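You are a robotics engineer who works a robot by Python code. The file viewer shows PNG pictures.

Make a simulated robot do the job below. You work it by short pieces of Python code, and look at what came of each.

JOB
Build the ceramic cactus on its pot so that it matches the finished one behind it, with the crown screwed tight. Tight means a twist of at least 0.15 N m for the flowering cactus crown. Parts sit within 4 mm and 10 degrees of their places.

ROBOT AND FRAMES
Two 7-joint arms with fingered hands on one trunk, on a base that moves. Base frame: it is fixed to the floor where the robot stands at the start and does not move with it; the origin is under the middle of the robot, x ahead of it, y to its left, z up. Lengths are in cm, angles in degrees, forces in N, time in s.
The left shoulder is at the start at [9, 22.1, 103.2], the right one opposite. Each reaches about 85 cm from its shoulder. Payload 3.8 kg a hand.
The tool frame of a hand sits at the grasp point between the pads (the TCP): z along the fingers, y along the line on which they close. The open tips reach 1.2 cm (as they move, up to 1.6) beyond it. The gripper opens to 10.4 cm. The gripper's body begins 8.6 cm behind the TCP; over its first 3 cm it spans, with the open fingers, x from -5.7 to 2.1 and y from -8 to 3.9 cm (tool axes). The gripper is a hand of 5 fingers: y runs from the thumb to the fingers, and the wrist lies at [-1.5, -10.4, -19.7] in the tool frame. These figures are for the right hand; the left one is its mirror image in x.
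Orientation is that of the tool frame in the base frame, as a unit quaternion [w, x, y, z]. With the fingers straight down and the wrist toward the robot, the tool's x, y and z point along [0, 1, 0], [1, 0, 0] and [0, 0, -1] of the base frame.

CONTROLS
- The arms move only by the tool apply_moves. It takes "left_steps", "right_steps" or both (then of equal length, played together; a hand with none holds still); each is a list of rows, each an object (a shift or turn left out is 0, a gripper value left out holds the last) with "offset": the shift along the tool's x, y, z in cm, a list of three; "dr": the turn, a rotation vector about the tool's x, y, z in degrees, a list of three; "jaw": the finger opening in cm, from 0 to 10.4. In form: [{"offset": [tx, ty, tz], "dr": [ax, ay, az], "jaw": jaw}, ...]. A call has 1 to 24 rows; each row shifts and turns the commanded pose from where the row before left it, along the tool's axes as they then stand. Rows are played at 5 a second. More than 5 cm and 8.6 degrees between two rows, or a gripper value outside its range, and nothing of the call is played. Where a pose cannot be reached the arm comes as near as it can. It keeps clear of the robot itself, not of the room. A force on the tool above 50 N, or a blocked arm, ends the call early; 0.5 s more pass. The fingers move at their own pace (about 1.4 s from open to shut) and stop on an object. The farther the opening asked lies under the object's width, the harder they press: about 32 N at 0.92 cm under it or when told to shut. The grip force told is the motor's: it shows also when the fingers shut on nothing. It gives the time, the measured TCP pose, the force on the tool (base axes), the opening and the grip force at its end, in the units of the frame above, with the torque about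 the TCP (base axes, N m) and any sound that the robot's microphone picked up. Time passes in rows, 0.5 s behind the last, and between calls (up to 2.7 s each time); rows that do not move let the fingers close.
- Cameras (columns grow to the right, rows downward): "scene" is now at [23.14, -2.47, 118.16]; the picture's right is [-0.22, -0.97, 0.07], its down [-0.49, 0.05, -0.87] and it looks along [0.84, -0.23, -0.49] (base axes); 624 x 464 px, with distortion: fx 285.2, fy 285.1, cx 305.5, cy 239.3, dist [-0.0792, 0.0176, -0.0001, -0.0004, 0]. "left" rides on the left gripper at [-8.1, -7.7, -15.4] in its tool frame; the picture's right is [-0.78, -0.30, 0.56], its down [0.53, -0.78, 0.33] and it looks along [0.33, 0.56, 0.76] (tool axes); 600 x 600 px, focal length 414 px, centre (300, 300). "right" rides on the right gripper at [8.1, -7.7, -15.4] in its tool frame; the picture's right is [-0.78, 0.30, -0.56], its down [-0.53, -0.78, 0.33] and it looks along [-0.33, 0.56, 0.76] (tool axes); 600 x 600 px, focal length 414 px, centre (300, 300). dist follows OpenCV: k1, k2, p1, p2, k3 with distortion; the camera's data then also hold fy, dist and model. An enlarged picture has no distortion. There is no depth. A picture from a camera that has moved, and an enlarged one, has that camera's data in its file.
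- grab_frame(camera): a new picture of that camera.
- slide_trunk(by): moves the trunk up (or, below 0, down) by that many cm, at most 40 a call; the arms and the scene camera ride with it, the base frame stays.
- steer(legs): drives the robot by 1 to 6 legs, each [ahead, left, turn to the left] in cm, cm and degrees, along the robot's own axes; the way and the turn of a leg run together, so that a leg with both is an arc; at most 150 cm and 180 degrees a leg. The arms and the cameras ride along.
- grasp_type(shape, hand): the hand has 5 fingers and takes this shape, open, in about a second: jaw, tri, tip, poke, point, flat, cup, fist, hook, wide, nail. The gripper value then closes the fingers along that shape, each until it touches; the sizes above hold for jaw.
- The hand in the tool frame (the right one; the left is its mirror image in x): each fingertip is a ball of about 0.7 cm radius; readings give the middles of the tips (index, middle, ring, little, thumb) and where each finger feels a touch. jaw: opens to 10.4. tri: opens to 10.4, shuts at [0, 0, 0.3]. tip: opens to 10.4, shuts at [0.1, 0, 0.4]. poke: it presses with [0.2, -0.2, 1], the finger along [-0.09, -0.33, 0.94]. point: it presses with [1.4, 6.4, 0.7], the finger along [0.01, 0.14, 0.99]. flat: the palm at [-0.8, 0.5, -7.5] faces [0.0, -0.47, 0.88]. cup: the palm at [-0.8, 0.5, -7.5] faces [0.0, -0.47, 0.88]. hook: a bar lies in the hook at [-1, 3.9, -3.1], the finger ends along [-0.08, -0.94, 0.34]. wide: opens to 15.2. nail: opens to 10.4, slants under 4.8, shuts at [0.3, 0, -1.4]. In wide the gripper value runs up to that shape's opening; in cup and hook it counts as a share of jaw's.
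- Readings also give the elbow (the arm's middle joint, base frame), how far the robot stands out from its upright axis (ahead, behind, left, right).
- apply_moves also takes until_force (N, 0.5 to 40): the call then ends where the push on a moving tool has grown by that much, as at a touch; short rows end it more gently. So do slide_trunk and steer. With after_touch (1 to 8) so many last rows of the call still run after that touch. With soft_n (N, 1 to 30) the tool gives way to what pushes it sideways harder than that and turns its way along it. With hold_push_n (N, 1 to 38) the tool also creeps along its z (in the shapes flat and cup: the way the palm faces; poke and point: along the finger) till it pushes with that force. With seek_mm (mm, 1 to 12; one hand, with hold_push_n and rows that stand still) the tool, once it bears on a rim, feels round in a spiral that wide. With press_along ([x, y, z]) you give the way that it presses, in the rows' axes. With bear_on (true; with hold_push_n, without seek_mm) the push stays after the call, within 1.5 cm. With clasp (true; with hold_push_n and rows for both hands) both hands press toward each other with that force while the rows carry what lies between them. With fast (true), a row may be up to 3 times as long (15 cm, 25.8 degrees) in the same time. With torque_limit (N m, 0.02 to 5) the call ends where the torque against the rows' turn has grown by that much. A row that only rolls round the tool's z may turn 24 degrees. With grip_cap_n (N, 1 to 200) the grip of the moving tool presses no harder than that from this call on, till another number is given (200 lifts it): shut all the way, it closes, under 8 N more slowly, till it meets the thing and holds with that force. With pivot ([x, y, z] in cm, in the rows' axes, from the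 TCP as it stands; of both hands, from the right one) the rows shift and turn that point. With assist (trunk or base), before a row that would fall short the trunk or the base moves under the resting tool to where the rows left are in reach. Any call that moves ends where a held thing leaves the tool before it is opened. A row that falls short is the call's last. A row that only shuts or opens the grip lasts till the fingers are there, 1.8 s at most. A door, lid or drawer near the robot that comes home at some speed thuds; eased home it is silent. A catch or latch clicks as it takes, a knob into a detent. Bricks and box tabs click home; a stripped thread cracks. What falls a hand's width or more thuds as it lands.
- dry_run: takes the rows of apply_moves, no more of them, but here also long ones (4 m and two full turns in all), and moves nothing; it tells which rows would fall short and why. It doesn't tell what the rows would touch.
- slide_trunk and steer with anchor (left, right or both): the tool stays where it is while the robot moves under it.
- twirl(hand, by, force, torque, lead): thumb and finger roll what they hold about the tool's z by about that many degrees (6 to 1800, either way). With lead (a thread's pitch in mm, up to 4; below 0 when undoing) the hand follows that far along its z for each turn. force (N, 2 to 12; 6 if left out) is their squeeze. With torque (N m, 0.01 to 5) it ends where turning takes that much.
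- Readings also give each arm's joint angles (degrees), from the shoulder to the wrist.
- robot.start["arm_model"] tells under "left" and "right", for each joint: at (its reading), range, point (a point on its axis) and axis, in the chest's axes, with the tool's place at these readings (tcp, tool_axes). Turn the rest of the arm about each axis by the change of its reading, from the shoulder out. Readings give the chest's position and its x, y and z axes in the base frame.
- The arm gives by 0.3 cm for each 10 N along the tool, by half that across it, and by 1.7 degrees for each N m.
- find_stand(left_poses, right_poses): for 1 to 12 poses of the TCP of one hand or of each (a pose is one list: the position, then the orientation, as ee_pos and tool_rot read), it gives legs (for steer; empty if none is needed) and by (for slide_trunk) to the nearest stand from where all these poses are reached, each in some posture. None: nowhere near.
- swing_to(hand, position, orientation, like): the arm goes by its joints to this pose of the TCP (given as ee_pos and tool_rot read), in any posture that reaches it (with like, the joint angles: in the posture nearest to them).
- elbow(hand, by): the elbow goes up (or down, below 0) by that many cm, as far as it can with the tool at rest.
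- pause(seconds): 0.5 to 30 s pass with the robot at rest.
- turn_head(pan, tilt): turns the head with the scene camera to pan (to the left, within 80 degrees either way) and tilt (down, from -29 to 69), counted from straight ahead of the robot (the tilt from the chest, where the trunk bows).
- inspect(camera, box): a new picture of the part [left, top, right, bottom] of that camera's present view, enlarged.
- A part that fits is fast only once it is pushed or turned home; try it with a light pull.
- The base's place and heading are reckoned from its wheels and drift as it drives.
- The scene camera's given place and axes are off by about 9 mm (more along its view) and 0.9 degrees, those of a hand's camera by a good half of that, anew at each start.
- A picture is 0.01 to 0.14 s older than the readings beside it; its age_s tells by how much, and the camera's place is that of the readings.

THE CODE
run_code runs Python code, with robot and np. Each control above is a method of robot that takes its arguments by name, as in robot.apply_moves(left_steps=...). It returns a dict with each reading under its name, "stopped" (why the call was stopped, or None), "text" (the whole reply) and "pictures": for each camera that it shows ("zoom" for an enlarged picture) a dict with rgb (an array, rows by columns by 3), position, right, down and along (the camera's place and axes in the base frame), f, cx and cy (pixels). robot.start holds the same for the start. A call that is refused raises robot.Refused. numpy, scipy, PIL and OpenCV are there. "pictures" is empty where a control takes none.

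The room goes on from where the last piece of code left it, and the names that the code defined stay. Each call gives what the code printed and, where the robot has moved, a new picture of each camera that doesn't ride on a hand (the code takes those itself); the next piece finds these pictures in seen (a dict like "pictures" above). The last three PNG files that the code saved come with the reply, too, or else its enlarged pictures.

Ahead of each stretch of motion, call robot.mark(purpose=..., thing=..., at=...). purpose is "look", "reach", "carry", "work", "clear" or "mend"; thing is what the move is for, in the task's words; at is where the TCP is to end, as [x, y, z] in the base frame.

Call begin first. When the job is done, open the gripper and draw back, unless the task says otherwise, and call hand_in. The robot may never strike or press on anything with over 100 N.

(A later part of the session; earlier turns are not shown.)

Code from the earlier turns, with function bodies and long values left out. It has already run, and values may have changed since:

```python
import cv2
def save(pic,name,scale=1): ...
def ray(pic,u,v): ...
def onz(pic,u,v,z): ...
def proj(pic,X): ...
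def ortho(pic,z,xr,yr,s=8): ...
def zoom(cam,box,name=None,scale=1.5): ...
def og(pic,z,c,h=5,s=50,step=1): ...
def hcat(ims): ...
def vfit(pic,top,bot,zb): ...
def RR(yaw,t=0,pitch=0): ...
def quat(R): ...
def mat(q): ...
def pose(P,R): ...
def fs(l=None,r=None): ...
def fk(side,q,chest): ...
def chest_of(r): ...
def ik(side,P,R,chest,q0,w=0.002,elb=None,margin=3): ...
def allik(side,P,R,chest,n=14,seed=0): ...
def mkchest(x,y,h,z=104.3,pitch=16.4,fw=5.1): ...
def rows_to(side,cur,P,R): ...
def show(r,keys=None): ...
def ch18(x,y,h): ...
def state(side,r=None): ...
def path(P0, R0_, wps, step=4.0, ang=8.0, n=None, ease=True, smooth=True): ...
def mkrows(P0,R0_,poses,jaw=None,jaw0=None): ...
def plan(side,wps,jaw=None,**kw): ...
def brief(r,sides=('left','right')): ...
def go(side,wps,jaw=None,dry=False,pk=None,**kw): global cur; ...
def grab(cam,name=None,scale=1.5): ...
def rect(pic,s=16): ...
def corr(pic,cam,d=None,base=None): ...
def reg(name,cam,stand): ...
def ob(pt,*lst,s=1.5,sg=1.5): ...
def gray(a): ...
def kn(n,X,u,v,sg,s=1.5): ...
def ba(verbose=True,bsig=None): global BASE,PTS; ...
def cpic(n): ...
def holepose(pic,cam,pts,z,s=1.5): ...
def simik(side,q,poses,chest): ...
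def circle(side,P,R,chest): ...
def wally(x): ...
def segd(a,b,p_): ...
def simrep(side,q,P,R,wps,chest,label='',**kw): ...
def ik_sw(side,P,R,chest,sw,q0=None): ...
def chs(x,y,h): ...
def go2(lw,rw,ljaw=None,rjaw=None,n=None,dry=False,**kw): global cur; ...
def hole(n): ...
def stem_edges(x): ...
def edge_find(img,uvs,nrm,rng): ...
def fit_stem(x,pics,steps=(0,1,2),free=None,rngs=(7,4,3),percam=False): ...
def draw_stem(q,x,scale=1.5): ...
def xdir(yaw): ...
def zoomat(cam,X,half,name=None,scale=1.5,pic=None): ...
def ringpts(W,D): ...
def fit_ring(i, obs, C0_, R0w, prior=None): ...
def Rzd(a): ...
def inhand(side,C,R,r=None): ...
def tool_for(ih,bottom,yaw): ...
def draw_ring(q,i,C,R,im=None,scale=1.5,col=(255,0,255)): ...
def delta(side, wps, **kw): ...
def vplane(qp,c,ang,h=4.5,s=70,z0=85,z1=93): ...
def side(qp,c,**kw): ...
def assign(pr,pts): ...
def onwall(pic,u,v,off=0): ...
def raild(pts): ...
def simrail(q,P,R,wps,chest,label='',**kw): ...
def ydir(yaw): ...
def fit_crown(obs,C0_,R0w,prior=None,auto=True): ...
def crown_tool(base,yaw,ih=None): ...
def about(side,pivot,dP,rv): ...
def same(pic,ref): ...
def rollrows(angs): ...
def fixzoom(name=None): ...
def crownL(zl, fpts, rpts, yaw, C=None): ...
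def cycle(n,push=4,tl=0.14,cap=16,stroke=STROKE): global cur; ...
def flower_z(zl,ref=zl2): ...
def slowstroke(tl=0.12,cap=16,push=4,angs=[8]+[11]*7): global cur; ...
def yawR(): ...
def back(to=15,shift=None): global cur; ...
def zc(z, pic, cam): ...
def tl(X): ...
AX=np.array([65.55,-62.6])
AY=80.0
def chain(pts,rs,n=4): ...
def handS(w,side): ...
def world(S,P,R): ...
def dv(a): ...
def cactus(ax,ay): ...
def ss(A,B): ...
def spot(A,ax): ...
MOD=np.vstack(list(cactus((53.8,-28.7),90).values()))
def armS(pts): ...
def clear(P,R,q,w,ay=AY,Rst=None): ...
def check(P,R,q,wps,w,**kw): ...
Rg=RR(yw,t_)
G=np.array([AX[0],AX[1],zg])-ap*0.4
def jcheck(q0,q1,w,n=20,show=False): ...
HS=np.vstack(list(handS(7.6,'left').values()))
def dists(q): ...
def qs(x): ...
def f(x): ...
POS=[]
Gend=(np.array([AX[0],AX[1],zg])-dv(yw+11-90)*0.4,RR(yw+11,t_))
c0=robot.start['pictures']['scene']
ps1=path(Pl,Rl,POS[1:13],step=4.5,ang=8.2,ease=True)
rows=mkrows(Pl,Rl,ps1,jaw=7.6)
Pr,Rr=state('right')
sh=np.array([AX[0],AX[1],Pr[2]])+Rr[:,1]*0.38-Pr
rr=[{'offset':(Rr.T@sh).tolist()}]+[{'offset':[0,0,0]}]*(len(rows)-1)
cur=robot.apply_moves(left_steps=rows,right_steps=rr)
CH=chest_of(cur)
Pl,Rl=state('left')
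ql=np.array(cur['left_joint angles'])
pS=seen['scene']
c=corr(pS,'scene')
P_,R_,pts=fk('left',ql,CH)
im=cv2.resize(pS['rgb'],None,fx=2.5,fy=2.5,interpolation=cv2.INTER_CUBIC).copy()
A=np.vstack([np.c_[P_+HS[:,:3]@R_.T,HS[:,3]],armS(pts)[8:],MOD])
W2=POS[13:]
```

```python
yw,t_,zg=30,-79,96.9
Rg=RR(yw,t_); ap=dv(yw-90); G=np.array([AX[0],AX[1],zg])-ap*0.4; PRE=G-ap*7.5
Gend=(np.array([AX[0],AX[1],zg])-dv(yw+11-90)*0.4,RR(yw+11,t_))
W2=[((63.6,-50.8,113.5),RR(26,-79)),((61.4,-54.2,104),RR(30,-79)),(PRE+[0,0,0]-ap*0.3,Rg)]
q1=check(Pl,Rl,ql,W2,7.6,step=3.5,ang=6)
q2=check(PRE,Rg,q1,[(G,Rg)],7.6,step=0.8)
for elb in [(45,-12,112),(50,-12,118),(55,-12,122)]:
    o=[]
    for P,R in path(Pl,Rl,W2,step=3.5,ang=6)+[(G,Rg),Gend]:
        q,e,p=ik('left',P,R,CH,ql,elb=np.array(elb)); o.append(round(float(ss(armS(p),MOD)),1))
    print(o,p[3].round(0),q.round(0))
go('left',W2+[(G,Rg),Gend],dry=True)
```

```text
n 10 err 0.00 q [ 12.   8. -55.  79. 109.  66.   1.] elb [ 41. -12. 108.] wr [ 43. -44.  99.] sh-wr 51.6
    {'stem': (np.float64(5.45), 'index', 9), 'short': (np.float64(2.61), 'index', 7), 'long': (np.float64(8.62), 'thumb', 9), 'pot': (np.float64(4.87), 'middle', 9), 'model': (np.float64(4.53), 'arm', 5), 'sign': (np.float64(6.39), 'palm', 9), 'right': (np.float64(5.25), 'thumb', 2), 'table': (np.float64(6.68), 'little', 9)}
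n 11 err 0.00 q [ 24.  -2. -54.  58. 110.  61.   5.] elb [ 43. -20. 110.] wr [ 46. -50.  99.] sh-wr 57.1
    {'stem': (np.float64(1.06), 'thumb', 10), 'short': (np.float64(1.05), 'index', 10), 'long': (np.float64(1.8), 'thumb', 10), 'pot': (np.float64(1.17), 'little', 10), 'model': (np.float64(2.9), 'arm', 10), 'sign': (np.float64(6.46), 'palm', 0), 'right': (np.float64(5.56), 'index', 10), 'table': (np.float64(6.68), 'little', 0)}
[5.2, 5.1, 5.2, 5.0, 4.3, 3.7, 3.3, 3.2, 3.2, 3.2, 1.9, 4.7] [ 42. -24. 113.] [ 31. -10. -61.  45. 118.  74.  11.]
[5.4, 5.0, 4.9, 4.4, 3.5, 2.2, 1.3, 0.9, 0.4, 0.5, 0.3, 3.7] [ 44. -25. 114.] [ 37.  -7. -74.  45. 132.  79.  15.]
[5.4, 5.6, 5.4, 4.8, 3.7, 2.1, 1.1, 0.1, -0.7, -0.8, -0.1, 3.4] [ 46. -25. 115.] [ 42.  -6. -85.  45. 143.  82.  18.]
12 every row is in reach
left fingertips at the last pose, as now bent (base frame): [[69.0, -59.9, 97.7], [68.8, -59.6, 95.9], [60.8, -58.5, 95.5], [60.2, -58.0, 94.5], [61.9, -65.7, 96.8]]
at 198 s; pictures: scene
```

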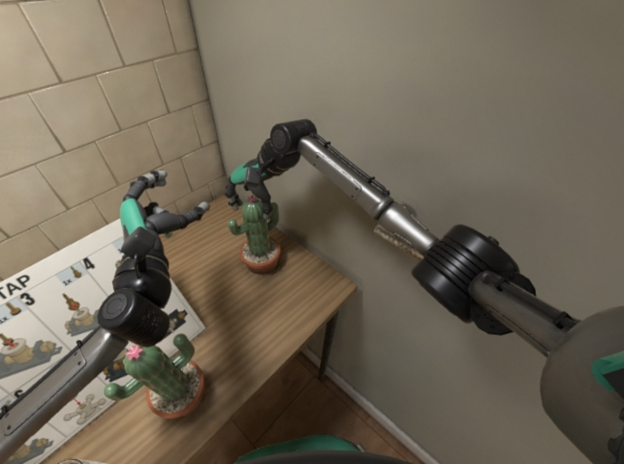

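```python
go('left',W2,pk=dict(step=3.2,ang=6)); print(cur['chest position'],cur['left_fingertips'])
pL=grab('left','d_L.png',1.5); pR=grab('right','d_R.png',1.5)
CH=chest_of(cur); print(ss(armS(fk('left',np.array(cur['left_joint angles']),CH)[2]),MOD))
```

```text
t 200.2 stopped: None base [19.66, -25.62, -37.9] out [65.3, 37.5, 34.9, 33.9]
  left [61.38, -55.64, 96.97] yaw 29.9 z [ 0.49 -0.85 -0.19] F [-0.1, -0.7, -0.1] T [0.01, -0.04, 0.0] w 7.56 g 0.0 elb [40.63, -12.06, 107.92] q [10.8, 7.2, -53.3, 78.7, 107.7, 64.5, 0.7]
  | left joints allow a turn about the tool's z of: [360.0, -70.0]
  | stops so far: 1
[17.58, -23.72, 136.25] [[-0.86, 4.48, 0.42], [0.9, 4.44, 0.39], [2.55, -0.7, -5.52], [3.64, -0.93, -6.14], [-0.07, -4.53, 0.3]]
5.365252440144755
at 200 s; pictures: scene, d_L.png, d_R.png
```

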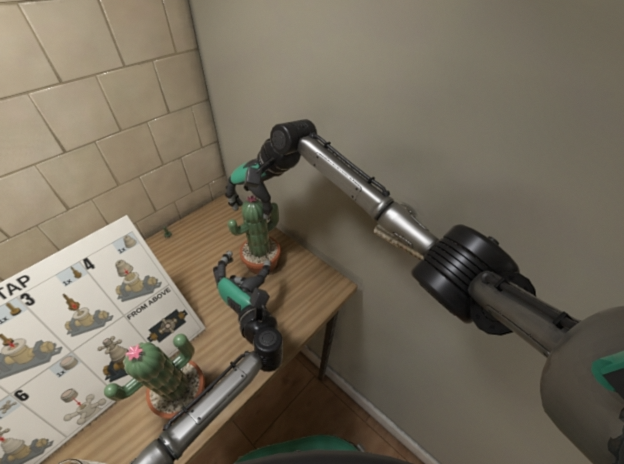

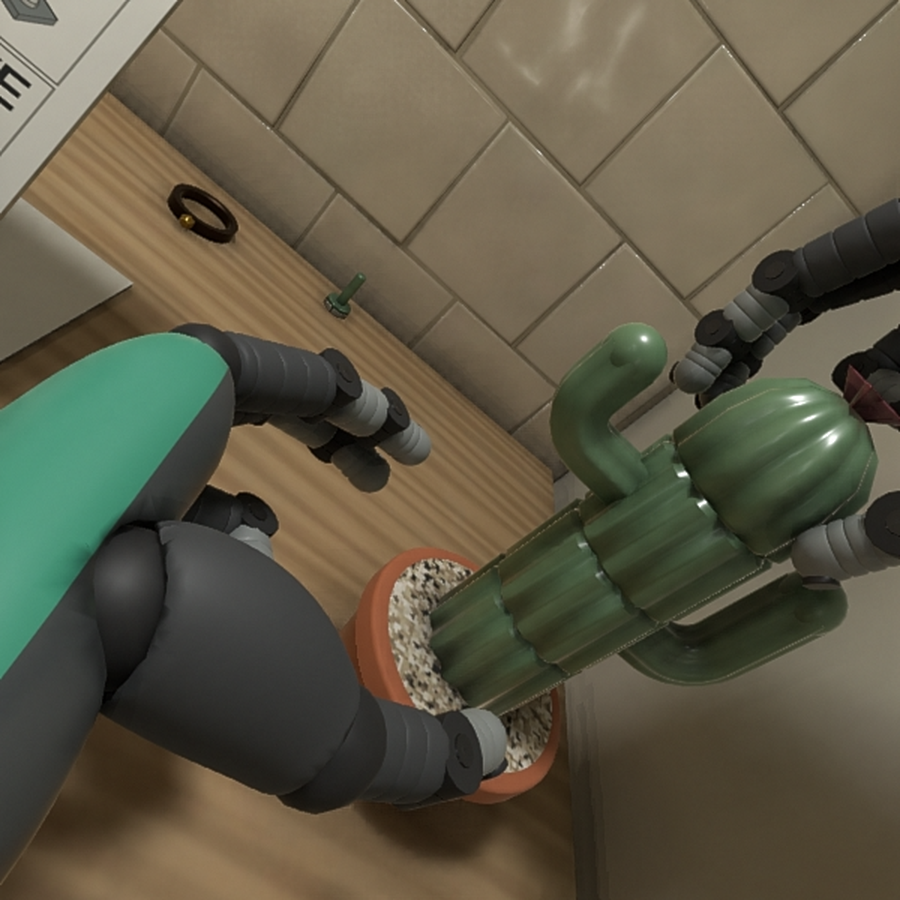

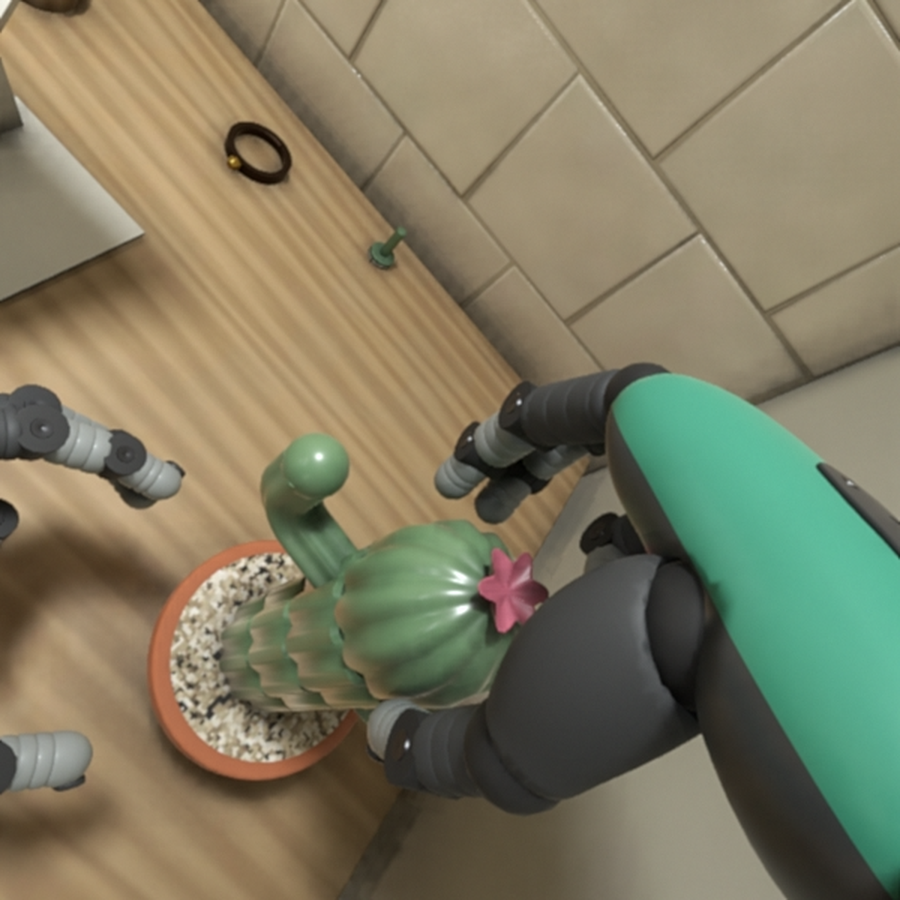

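```python
def over(pic,cam,name,box=None,sc=1.5,ax=AX,ay=AY):
    c=corr(pic,cam); s_=3; im=cv2.resize(pic['rgb'],None,fx=s_,fy=s_,interpolation=cv2.INTER_CUBIC).copy()
    th=np.radians(np.arange(0,360,5))
    for z,r_ in [(91.7,5.5),(91.4,4.6),(95.3,2.7),(99.25,2.7),(103.25,2.7)]:
        for uv in proj(c,np.c_[ax[0]+r_*np.cos(th),ax[1]+r_*np.sin(th),np.full(len(th),z)]): cv2.circle(im,tuple(int(v) for v in (uv+0.5)*s_-0.5),1,(255,255,0),-1)
    C=cactus(ax,ay)
    for a in np.vstack([C['short'][[0,7,11,-1]],C['long'][[7,11,-1]]]):
        uv=proj(c,a[:3])[0]; dd=(a[:3]-c['position'])@c['along']; cv2.circle(im,tuple(int(v) for v in (uv+0.5)*s_-0.5),int(a[3]/dd*pic['f']*s_),(0,255,255),1)
    if box: im=im[box[1]*s_:box[3]*s_,box[0]*s_:box[2]*s_]
    save(im,name)
over(pL,'left','e.png',(220,200,600,560)); over(pR,'right','f.png',(0,240,400,560))
```

```text
at 200 s; pictures: e.png, f.png
```

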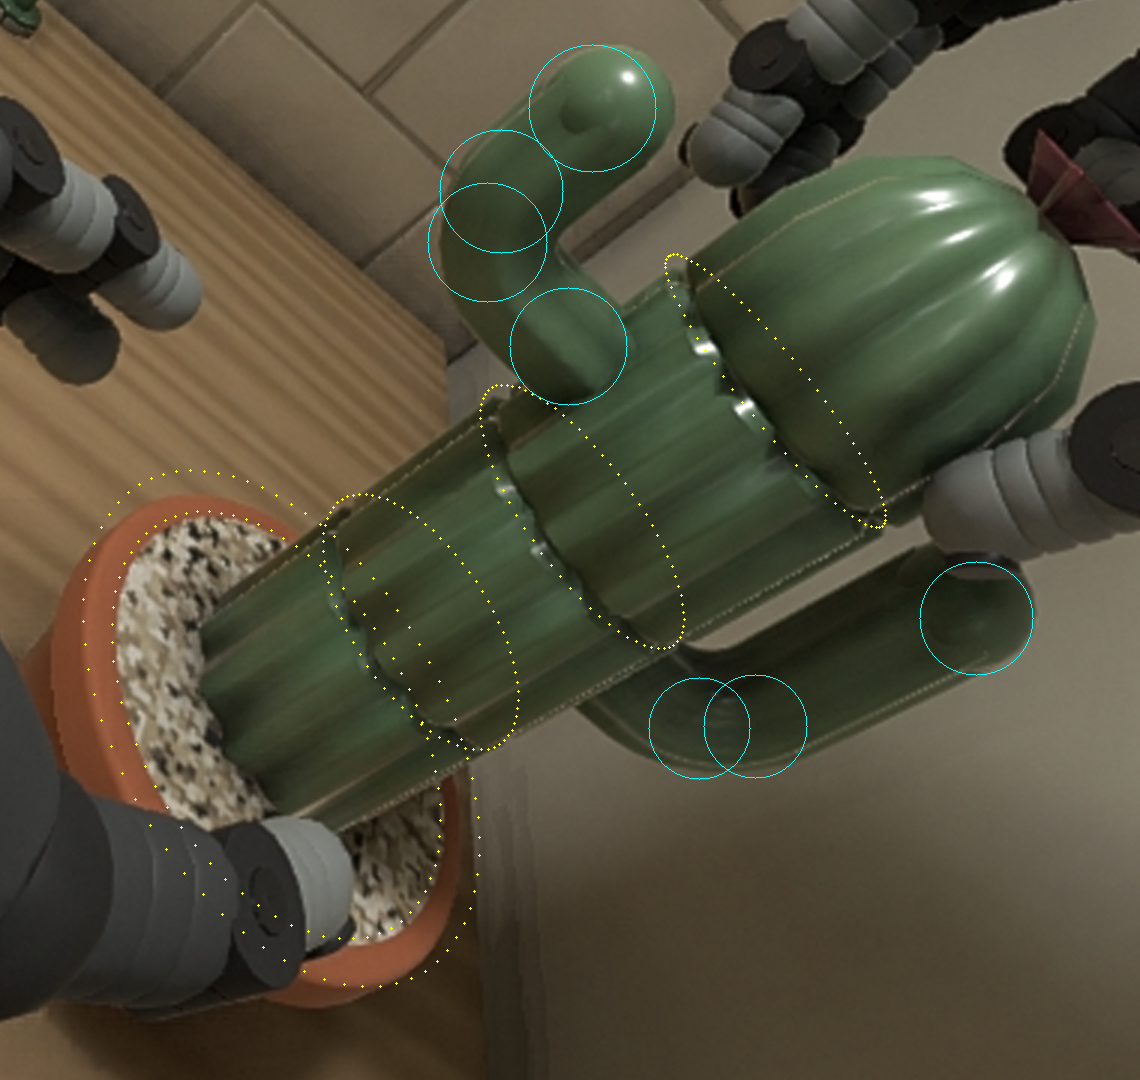

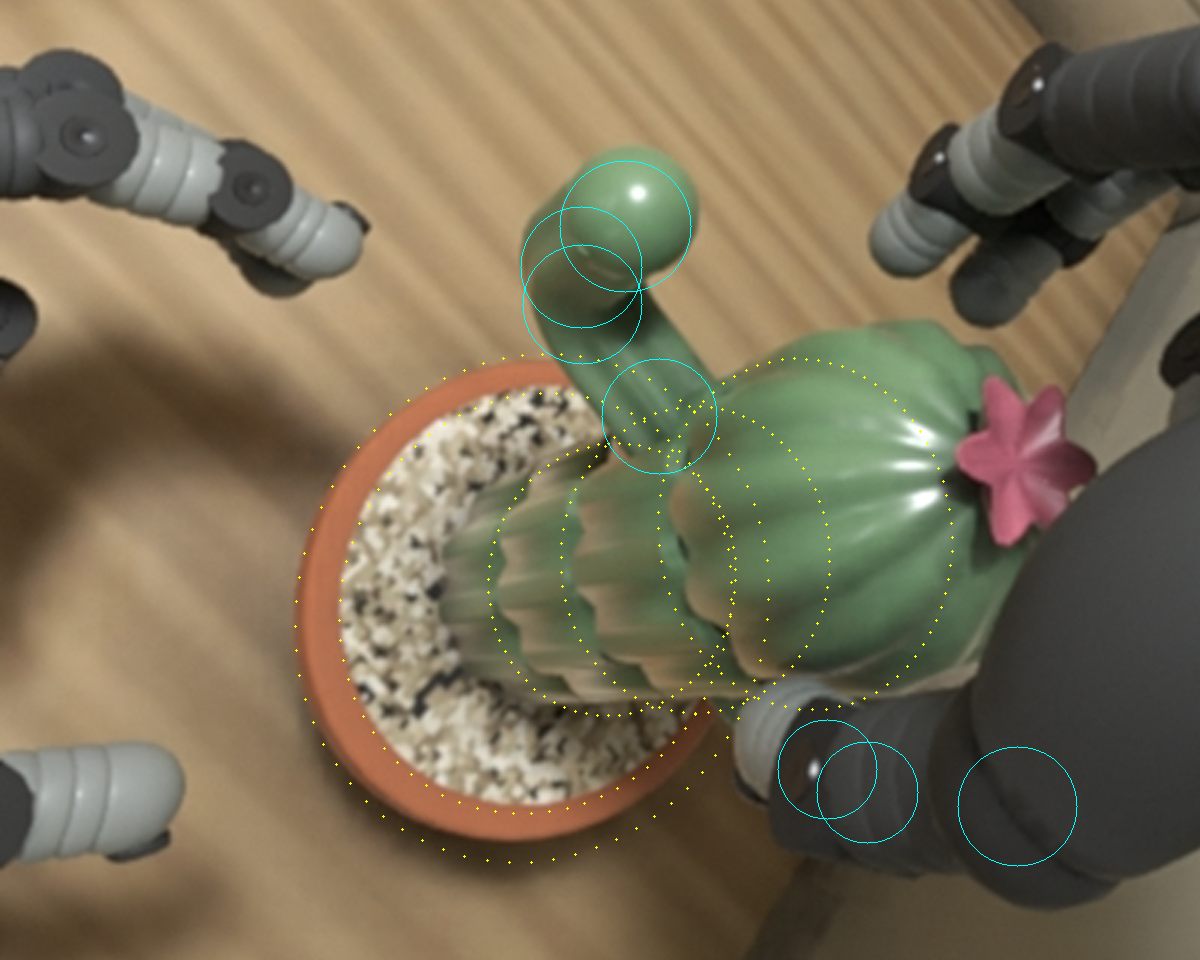

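```python
AX=np.array([65.6,-62.6])
G=np.array([AX[0],AX[1],zg])-ap*0.35+dv(yw)*0.25
robot.mark(purpose='reach',thing='cactus middle ring (to steady the cactus)',at=[float(v) for v in G])
go('left',[(G,Rg)],pk=dict(step=1.2),until_force=3); print(cur.get('left_touch'),cur.get('right_touch'))
pL=grab('left','d_L.png',1.5); pR=grab('right','d_R.png',1.5); zS=zoomat('scene',[65,-61,98],45,'d_S.png',1.5,seen['scene'])
```

```text
t 203.8 stopped: None base [19.66, -25.62, -37.9] out [65.4, 37.5, 34.9, 33.9]
  left [65.35, -62.07, 96.78] yaw 29.9 z [ 0.49 -0.85 -0.19] F [-0.3, 0.5, 0.0] T [-0.02, -0.02, -0.05] w 7.56 g 0.1 elb [43.13, -19.52, 110.46] q [24.6, -1.4, -55.4, 57.9, 111.6, 61.7, 6.2]
  | left joints allow a turn about the tool's z of: [360.0, -70.0]
  | stops so far: 1
None None
at 204 s; pictures: scene, d_L.png, d_R.png, d_S.png
```

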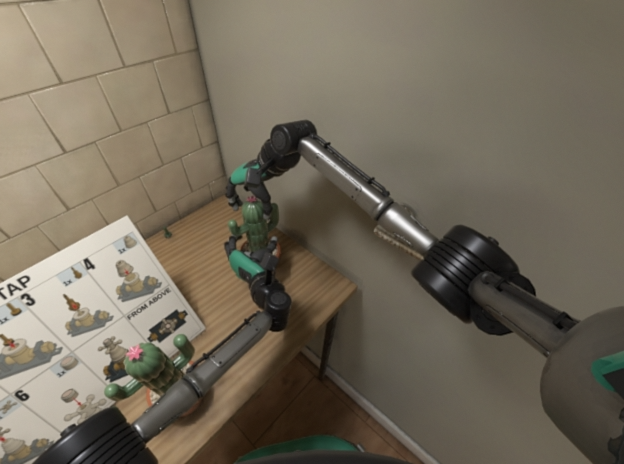

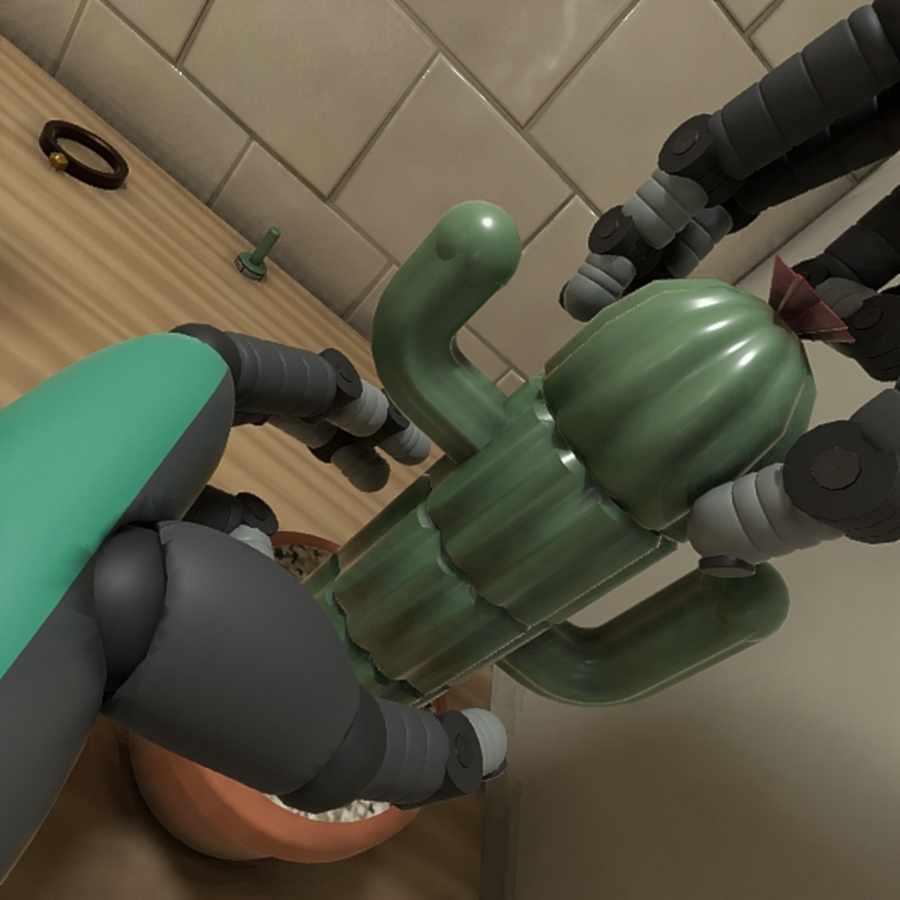

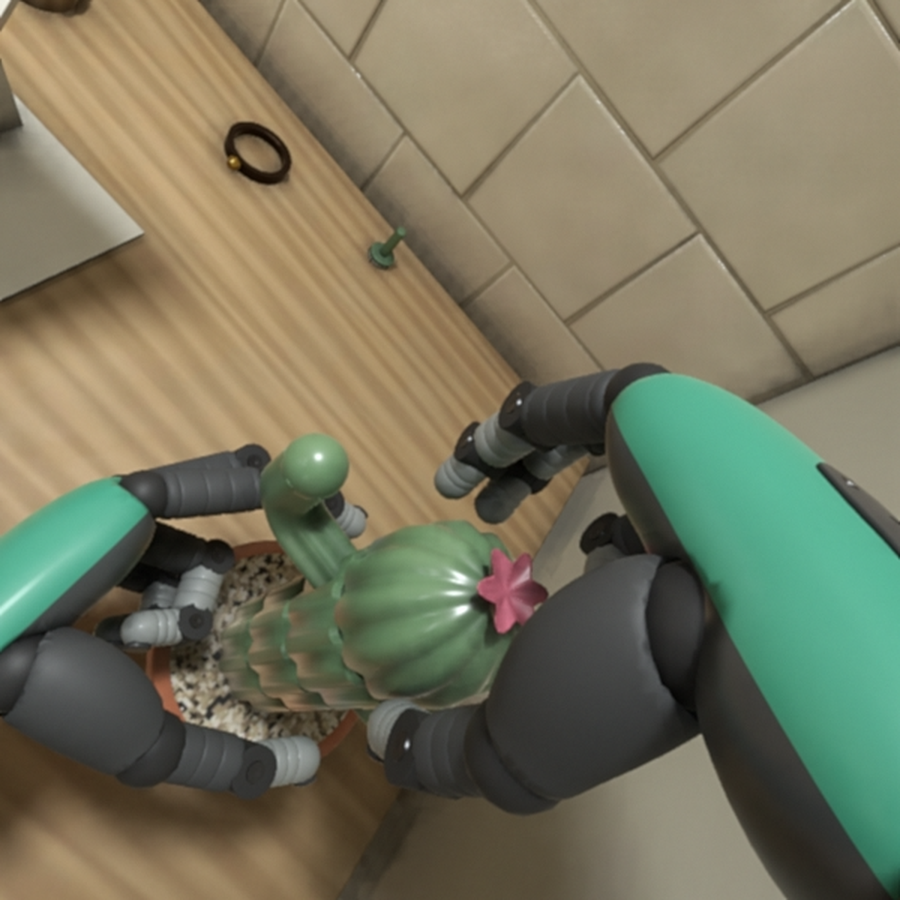

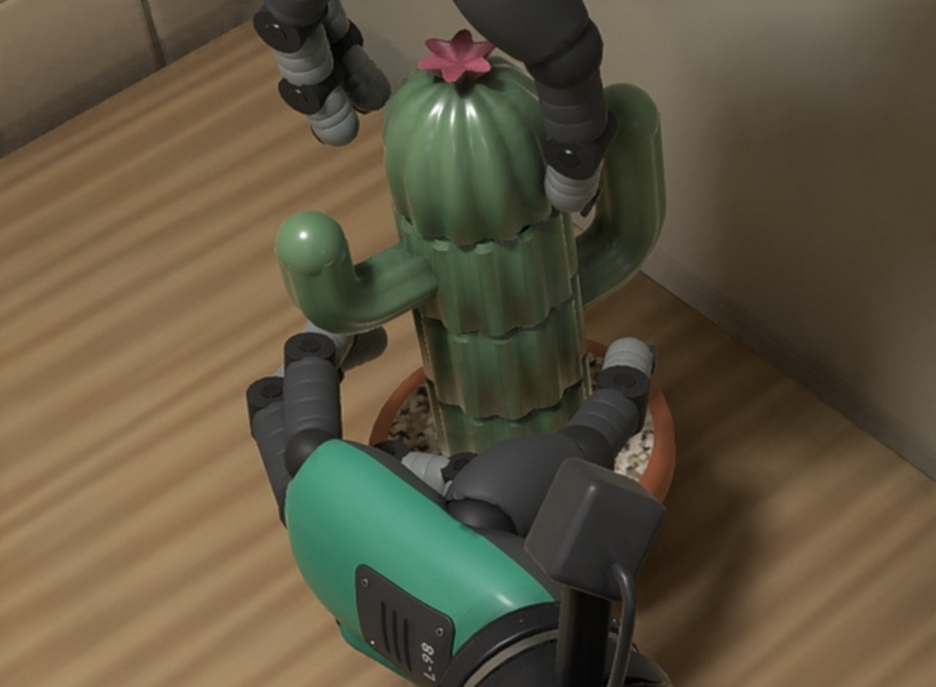

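```python
robot.mark(purpose='work',thing='hold the cactus steady',at=[float(v) for v in G])
cur=robot.apply_moves(left_steps=[{'offset':[0,0.2,0.15],'jaw':6.4},{'jaw':0},{'offset':[0,0,0]},{'offset':[0,0,0]},{'offset':[0,0,0]}],grip_cap_n=18); brief(cur); print(cur['left_fingertips'])
pL=grab('left','d_L.png',1.5); pR=grab('right','d_R.png',1.5); zS=zoomat('scene',[65,-61,98],45,'d_S.png',1.5,seen['scene'])
```

```text
t 206.3 stopped: None base [19.66, -25.62, -37.9] out [65.3, 37.5, 34.9, 33.9]
  left [65.72, -62.09, 96.86] yaw 30.0 z [ 0.49 -0.85 -0.19] F [1.5, -0.3, -0.9] T [0.06, -0.04, 0.08] w 4.22 g 17.9 elb [42.81, -19.83, 110.69] q [25.0, -1.6, -55.2, 57.3, 111.6, 61.3, 6.4]
  right [65.94, -62.43, 105.28] yaw 13.6 z [ 0.01 -0.   -1.  ] F [-1.1, 0.3, 0.1] T [0.01, 0.04, 0.02] w 6.44 g 0.1 elb [23.91, -61.89, 120.25] q [52.3, 11.8, -43.1, 66.5, 52.0, -66.8, -19.9]
  | left_mean force: [1.16, 0.76, 0.14]
  | left_touch: [[-0.91, 2.32, 0.48], [0.77, 2.12, 0.36], -, -, [0.01, -3.05, 0.31]]
  | right_mean force: [-0.25, -0.13, 0.09]
  | left joints allow a turn about the tool's z of: [360.0, -70.0]
  | stops so far: 1
[[-0.9, 2.61, 0.39], [0.8, 2.5, 0.46], [2.42, -0.66, -6.04], [3.62, -0.71, -6.66], [0.02, -3.62, 0.33]]
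at 206 s; pictures: scene, d_L.png, d_R.png, d_S.png
```

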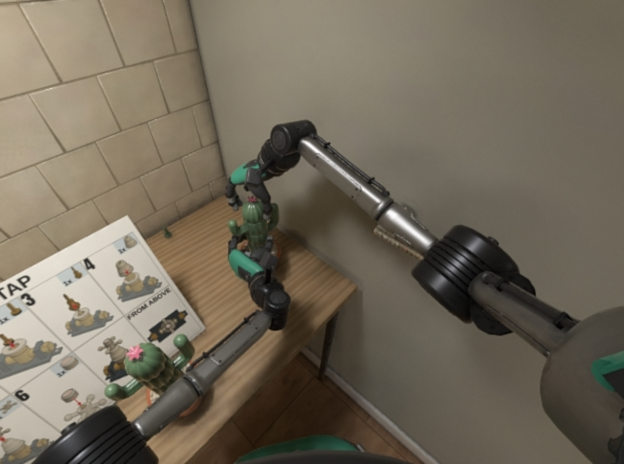

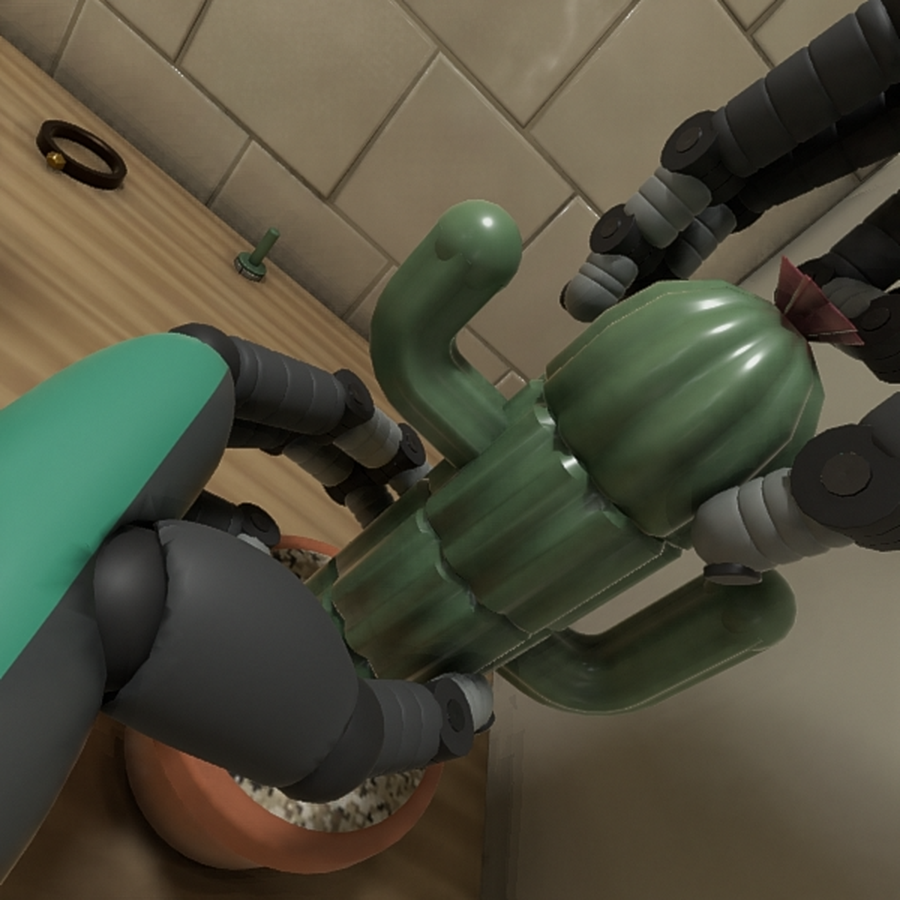

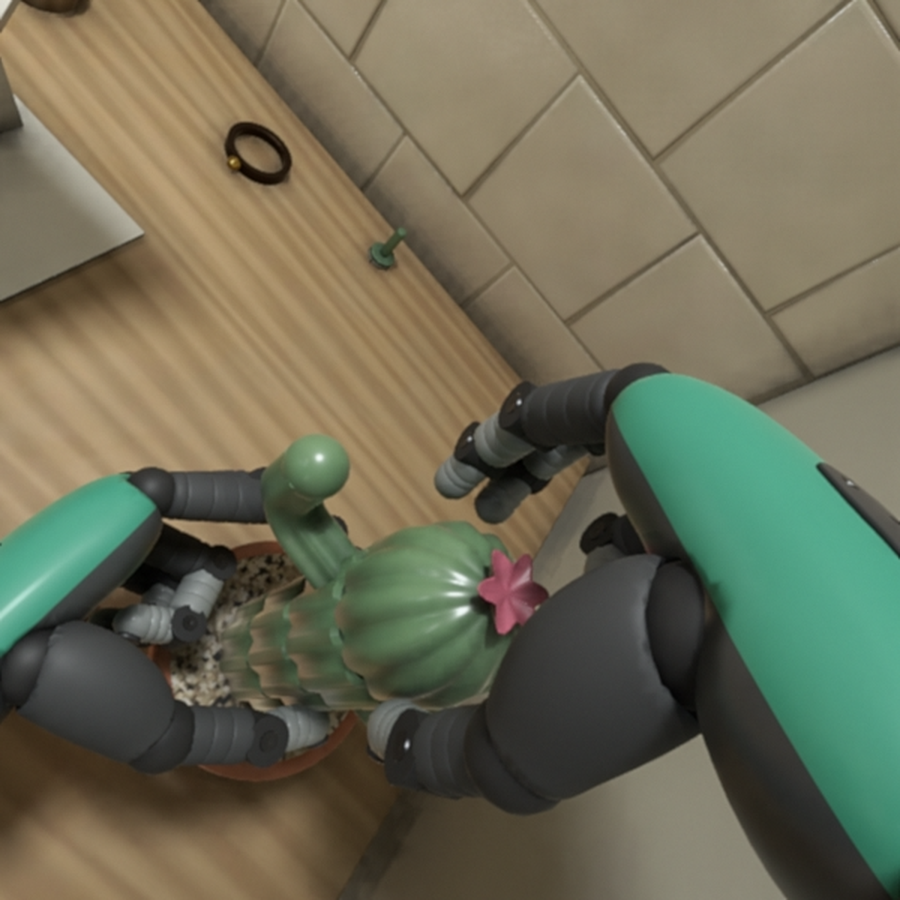

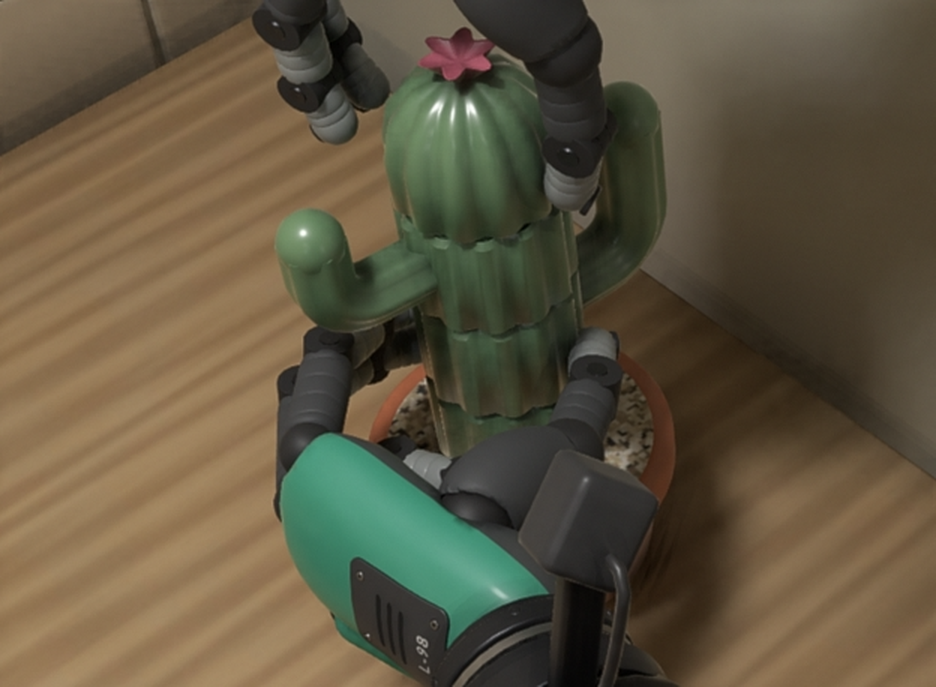

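```python
piv=np.array([65.55,-62.61,96.8]); Pn,Rn=about('left',piv,(0.15,0.03,0),(0,0,8))
robot.mark(purpose='mend',thing='turn the cactus and pot back',at=[float(v) for v in Pn])
rows=plan('left',[(Pn,Rn)],n=5)+[{'offset':[0,0,0]}]*2
cur=robot.apply_moves(left_steps=rows); brief(cur); print(cur['left_fingertips'])
pL=grab('left'); pR=grab('right'); zS=zoomat('scene',[65,-61,98],45,'d_S.png',1.5,seen['scene'])
over(pL,'left','e.png',(180,100,600,600),ax=(65.72,-62.58),ay=88); over(pR,'right','f.png',(0,240,400,560),ax=(65.72,-62.58),ay=88)
```

```text
t 207.8 stopped: None base [19.66, -25.62, -37.9] out [65.3, 37.5, 34.9, 33.9]
  left [65.73, -62.12, 96.89] yaw 37.7 z [ 0.6  -0.78 -0.19] F [-2.7, 1.9, 0.7] T [0.05, 0.0, -0.25] w 4.16 g 18.1 elb [43.32, -22.9, 112.15] q [30.8, -5.9, -62.0, 48.8, 119.0, 71.6, 10.3]
  right [65.88, -62.49, 105.33] yaw 13.6 z [ 0.01 -0.01 -1.  ] F [0.4, -0.4, 0.4] T [0.04, 0.04, 0.02] w 6.44 g 0.0 elb [23.91, -61.89, 120.25] q [52.3, 11.8, -43.1, 66.5, 52.0, -66.9, -19.9]
  | left_mean force: [-2.41, 1.53, 0.86]
  | left_touch: [[-0.89, 2.11, 0.4], [0.92, 2.12, 0.42], -, -, [0.0, -3.09, 0.31]]
  | right_mean force: [-0.21, 0.37, -0.06]
  | left joints allow a turn about the tool's z of: [200.0, -80.0]
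  | stops so far: 1
[[-0.93, 2.42, 0.36], [0.84, 2.53, 0.43], [2.46, -0.4, -6.62], [3.69, -0.48, -7.06], [-0.01, -3.58, 0.42]]
at 208 s; pictures: scene, d_S.png, e.png, f.png
```

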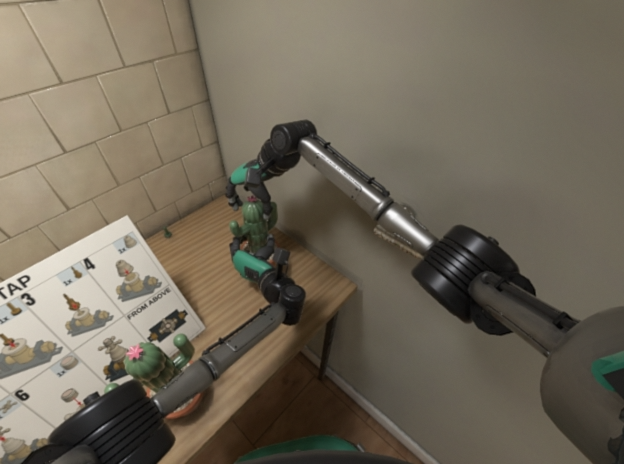

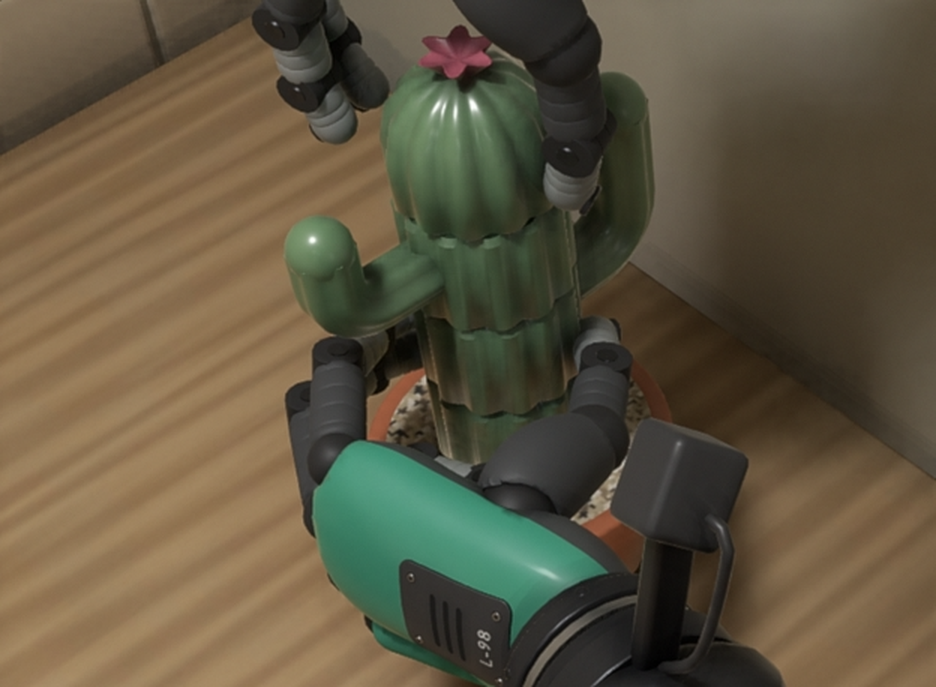

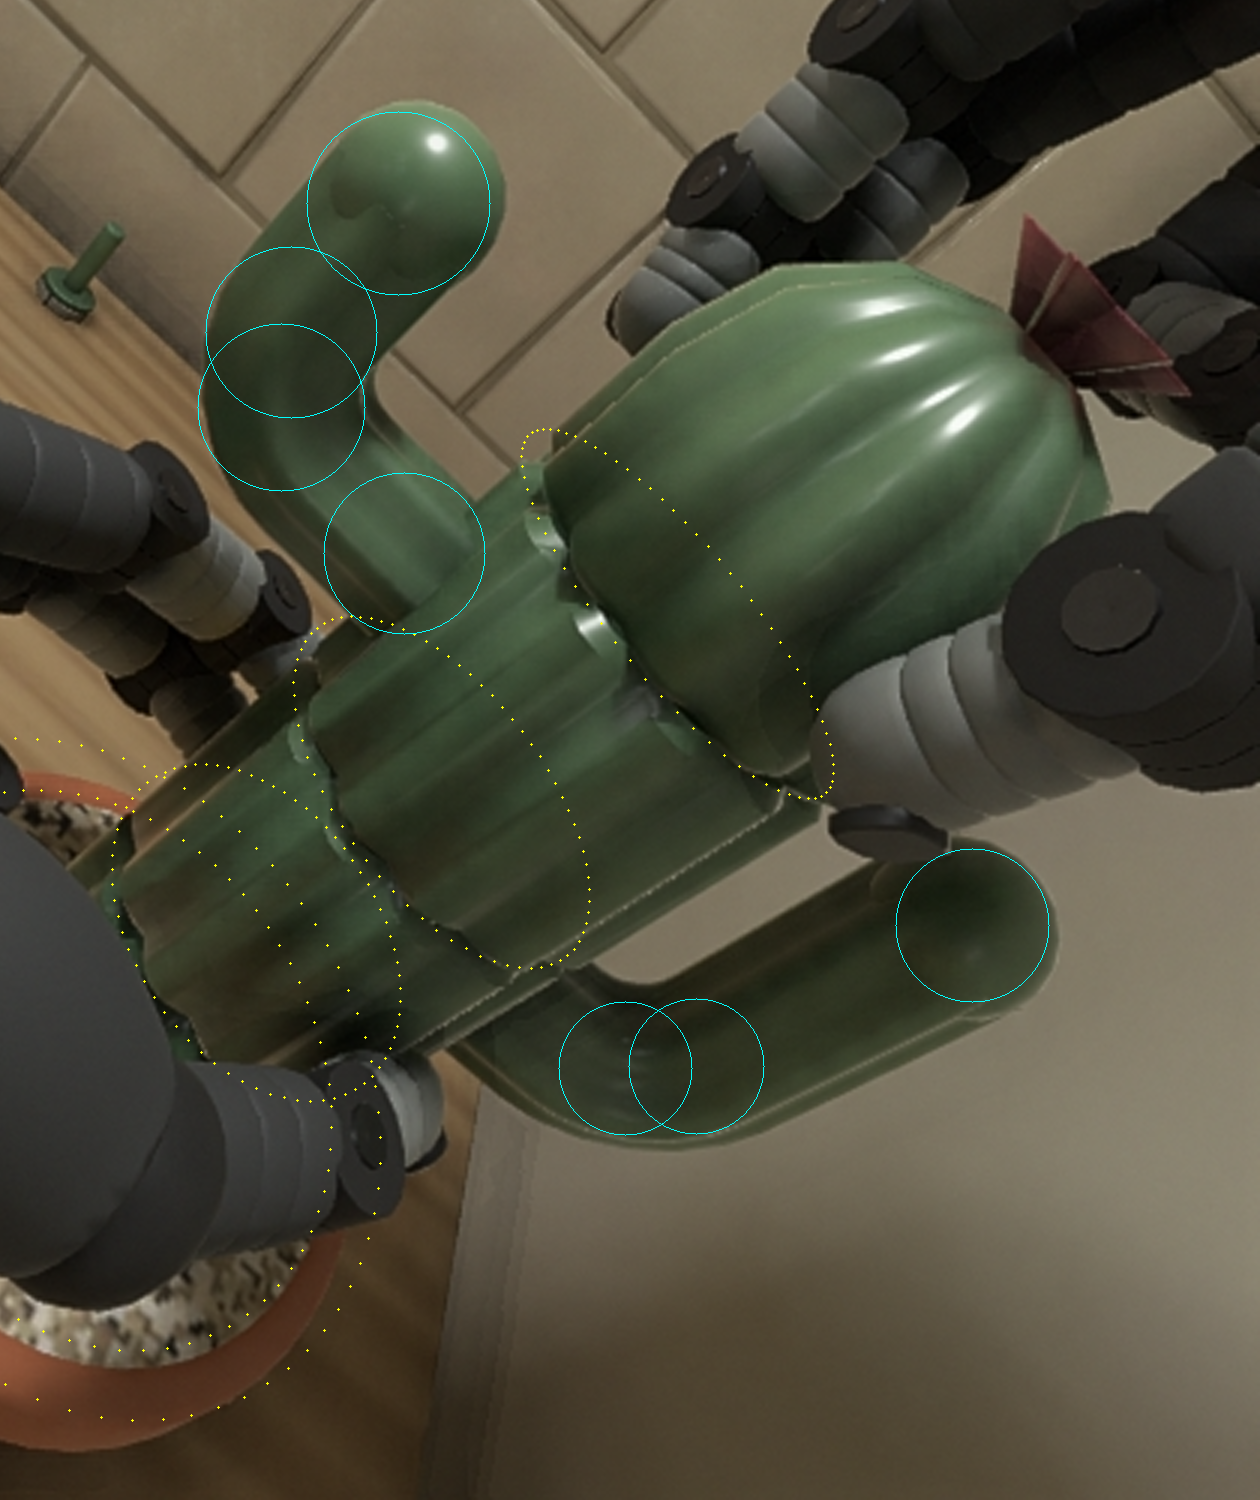

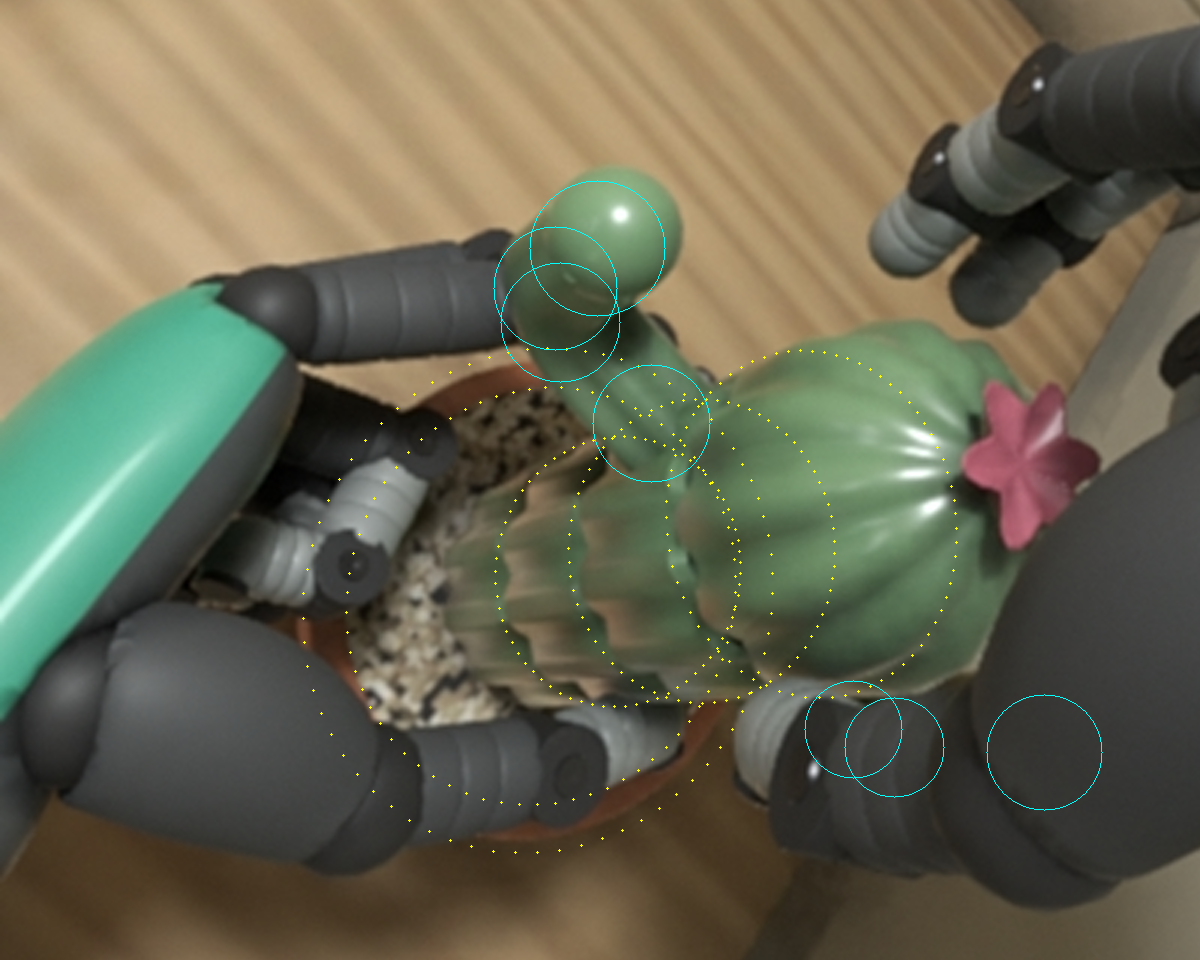

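```python
robot.mark(purpose='work',thing='flowering cactus crown (screw tight)',at=[66.0,-62.55,105.3])
Zr={'offset':[0,0,0]}
cur=robot.apply_moves(right_steps=[{'offset':[-0.08,0.12,0]},{'jaw':0},Zr,Zr],grip_cap_n=20); brief(cur)
def tq():
    o=[]
    for s_ in ('right','left'):
        P,_=state(s_); F=np.array(cur.get(s_+'_mean force',cur[s_+'_force'])); T=np.array(cur[s_+'_torque']); r_=(P-np.array([65.68,-62.63,P[2]]))/100
        o.append(round(float(T[2]+np.cross(r_,F)[2]),3))
    print('torque about the stem: right, left',o)
tq()
z0=zoom('left',[330,150,600,420],'g0.png',1.5)
cur=robot.apply_moves(right_steps=rollrows([1.0]*4)+[Zr]*2,torque_limit=0.3); brief(cur); tq()
z1=zoom('left',[330,150,600,420],'g1.png',1.5)
```

```text
t 209.9 stopped: None base [19.66, -25.62, -37.9] out [65.4, 37.5, 34.9, 33.8]
  left [65.76, -62.03, 96.9] yaw 38.0 z [ 0.6  -0.77 -0.2 ] F [-2.9, 0.5, 0.7] T [-0.01, 0.01, -0.1] w 4.18 g 17.9 elb [43.34, -23.02, 112.42] q [30.9, -6.2, -61.9, 48.4, 119.0, 71.8, 10.4]
  right [66.05, -62.36, 105.34] yaw 13.6 z [ 0.01 -0.01 -1.  ] F [0.7, 0.1, 0.3] T [0.01, -0.03, -0.03] w 4.35 g 20.3 elb [23.73, -61.68, 120.58] q [52.5, 11.6, -43.1, 66.2, 52.0, -66.8, -20.0]
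  | left_mean force: [-2.84, 0.32, 0.49]
  | left_touch: [[-0.9, 1.93, 0.5], [0.92, 1.96, 0.31], -, -, [-0.04, -3.08, 0.32]]
  | right_mean force: [0.38, 0.52, 0.19]
  | right_touch: [[0.75, 1.9, 0.45], [-0.73, 2.1, 0.44], -, -, [-0.11, -3.26, 0.3]]
  | right joints allow a turn about the tool's z of: [120.0, -40.0]
  | stops so far: 1
torque about the stem: right, left [-0.029, -0.083]
t 211.2 stopped: None base [19.66, -25.62, -37.9] out [65.2, 37.5, 34.9, 34.0]
  left [65.79, -62.02, 96.91] yaw 38.0 z [ 0.6  -0.77 -0.2 ] F [-1.2, -1.4, 0.4] T [0.01, -0.03, -0.17] w 4.21 g 17.9 elb [43.34, -23.02, 112.42] q [30.9, -6.2, -61.9, 48.3, 119.0, 71.7, 10.4]
  right [66.07, -62.35, 105.35] yaw 10.1 z [ 0.01 -0.   -1.  ] F [-1.3, 2.6, -0.9] T [-0.01, -0.05, 0.13] w 4.19 g 20.2 elb [23.68, -61.49, 119.97] q [51.7, 11.9, -43.2, 68.0, 49.3, -66.3, -15.1]
  | left_mean force: [-1.95, -0.48, 0.26]
  | left_touch: [[-0.89, 2.0, 0.44], [0.9, 1.95, 0.37], -, -, [-0.09, -3.27, 0.34]]
  | right_mean force: [-1.17, 1.68, -0.05]
  | right_touch: [[0.88, 1.98, 0.44], [-0.79, 2.11, 0.43], -, -, [-0.26, -3.19, 0.32]]
  | right joints allow a turn about the tool's z of: [110.0, -40.0]
  | stops so far: 1
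torque about the stem: right, left [0.14, -0.159]
at 211 s; pictures: scene, g0.png, g1.png
```

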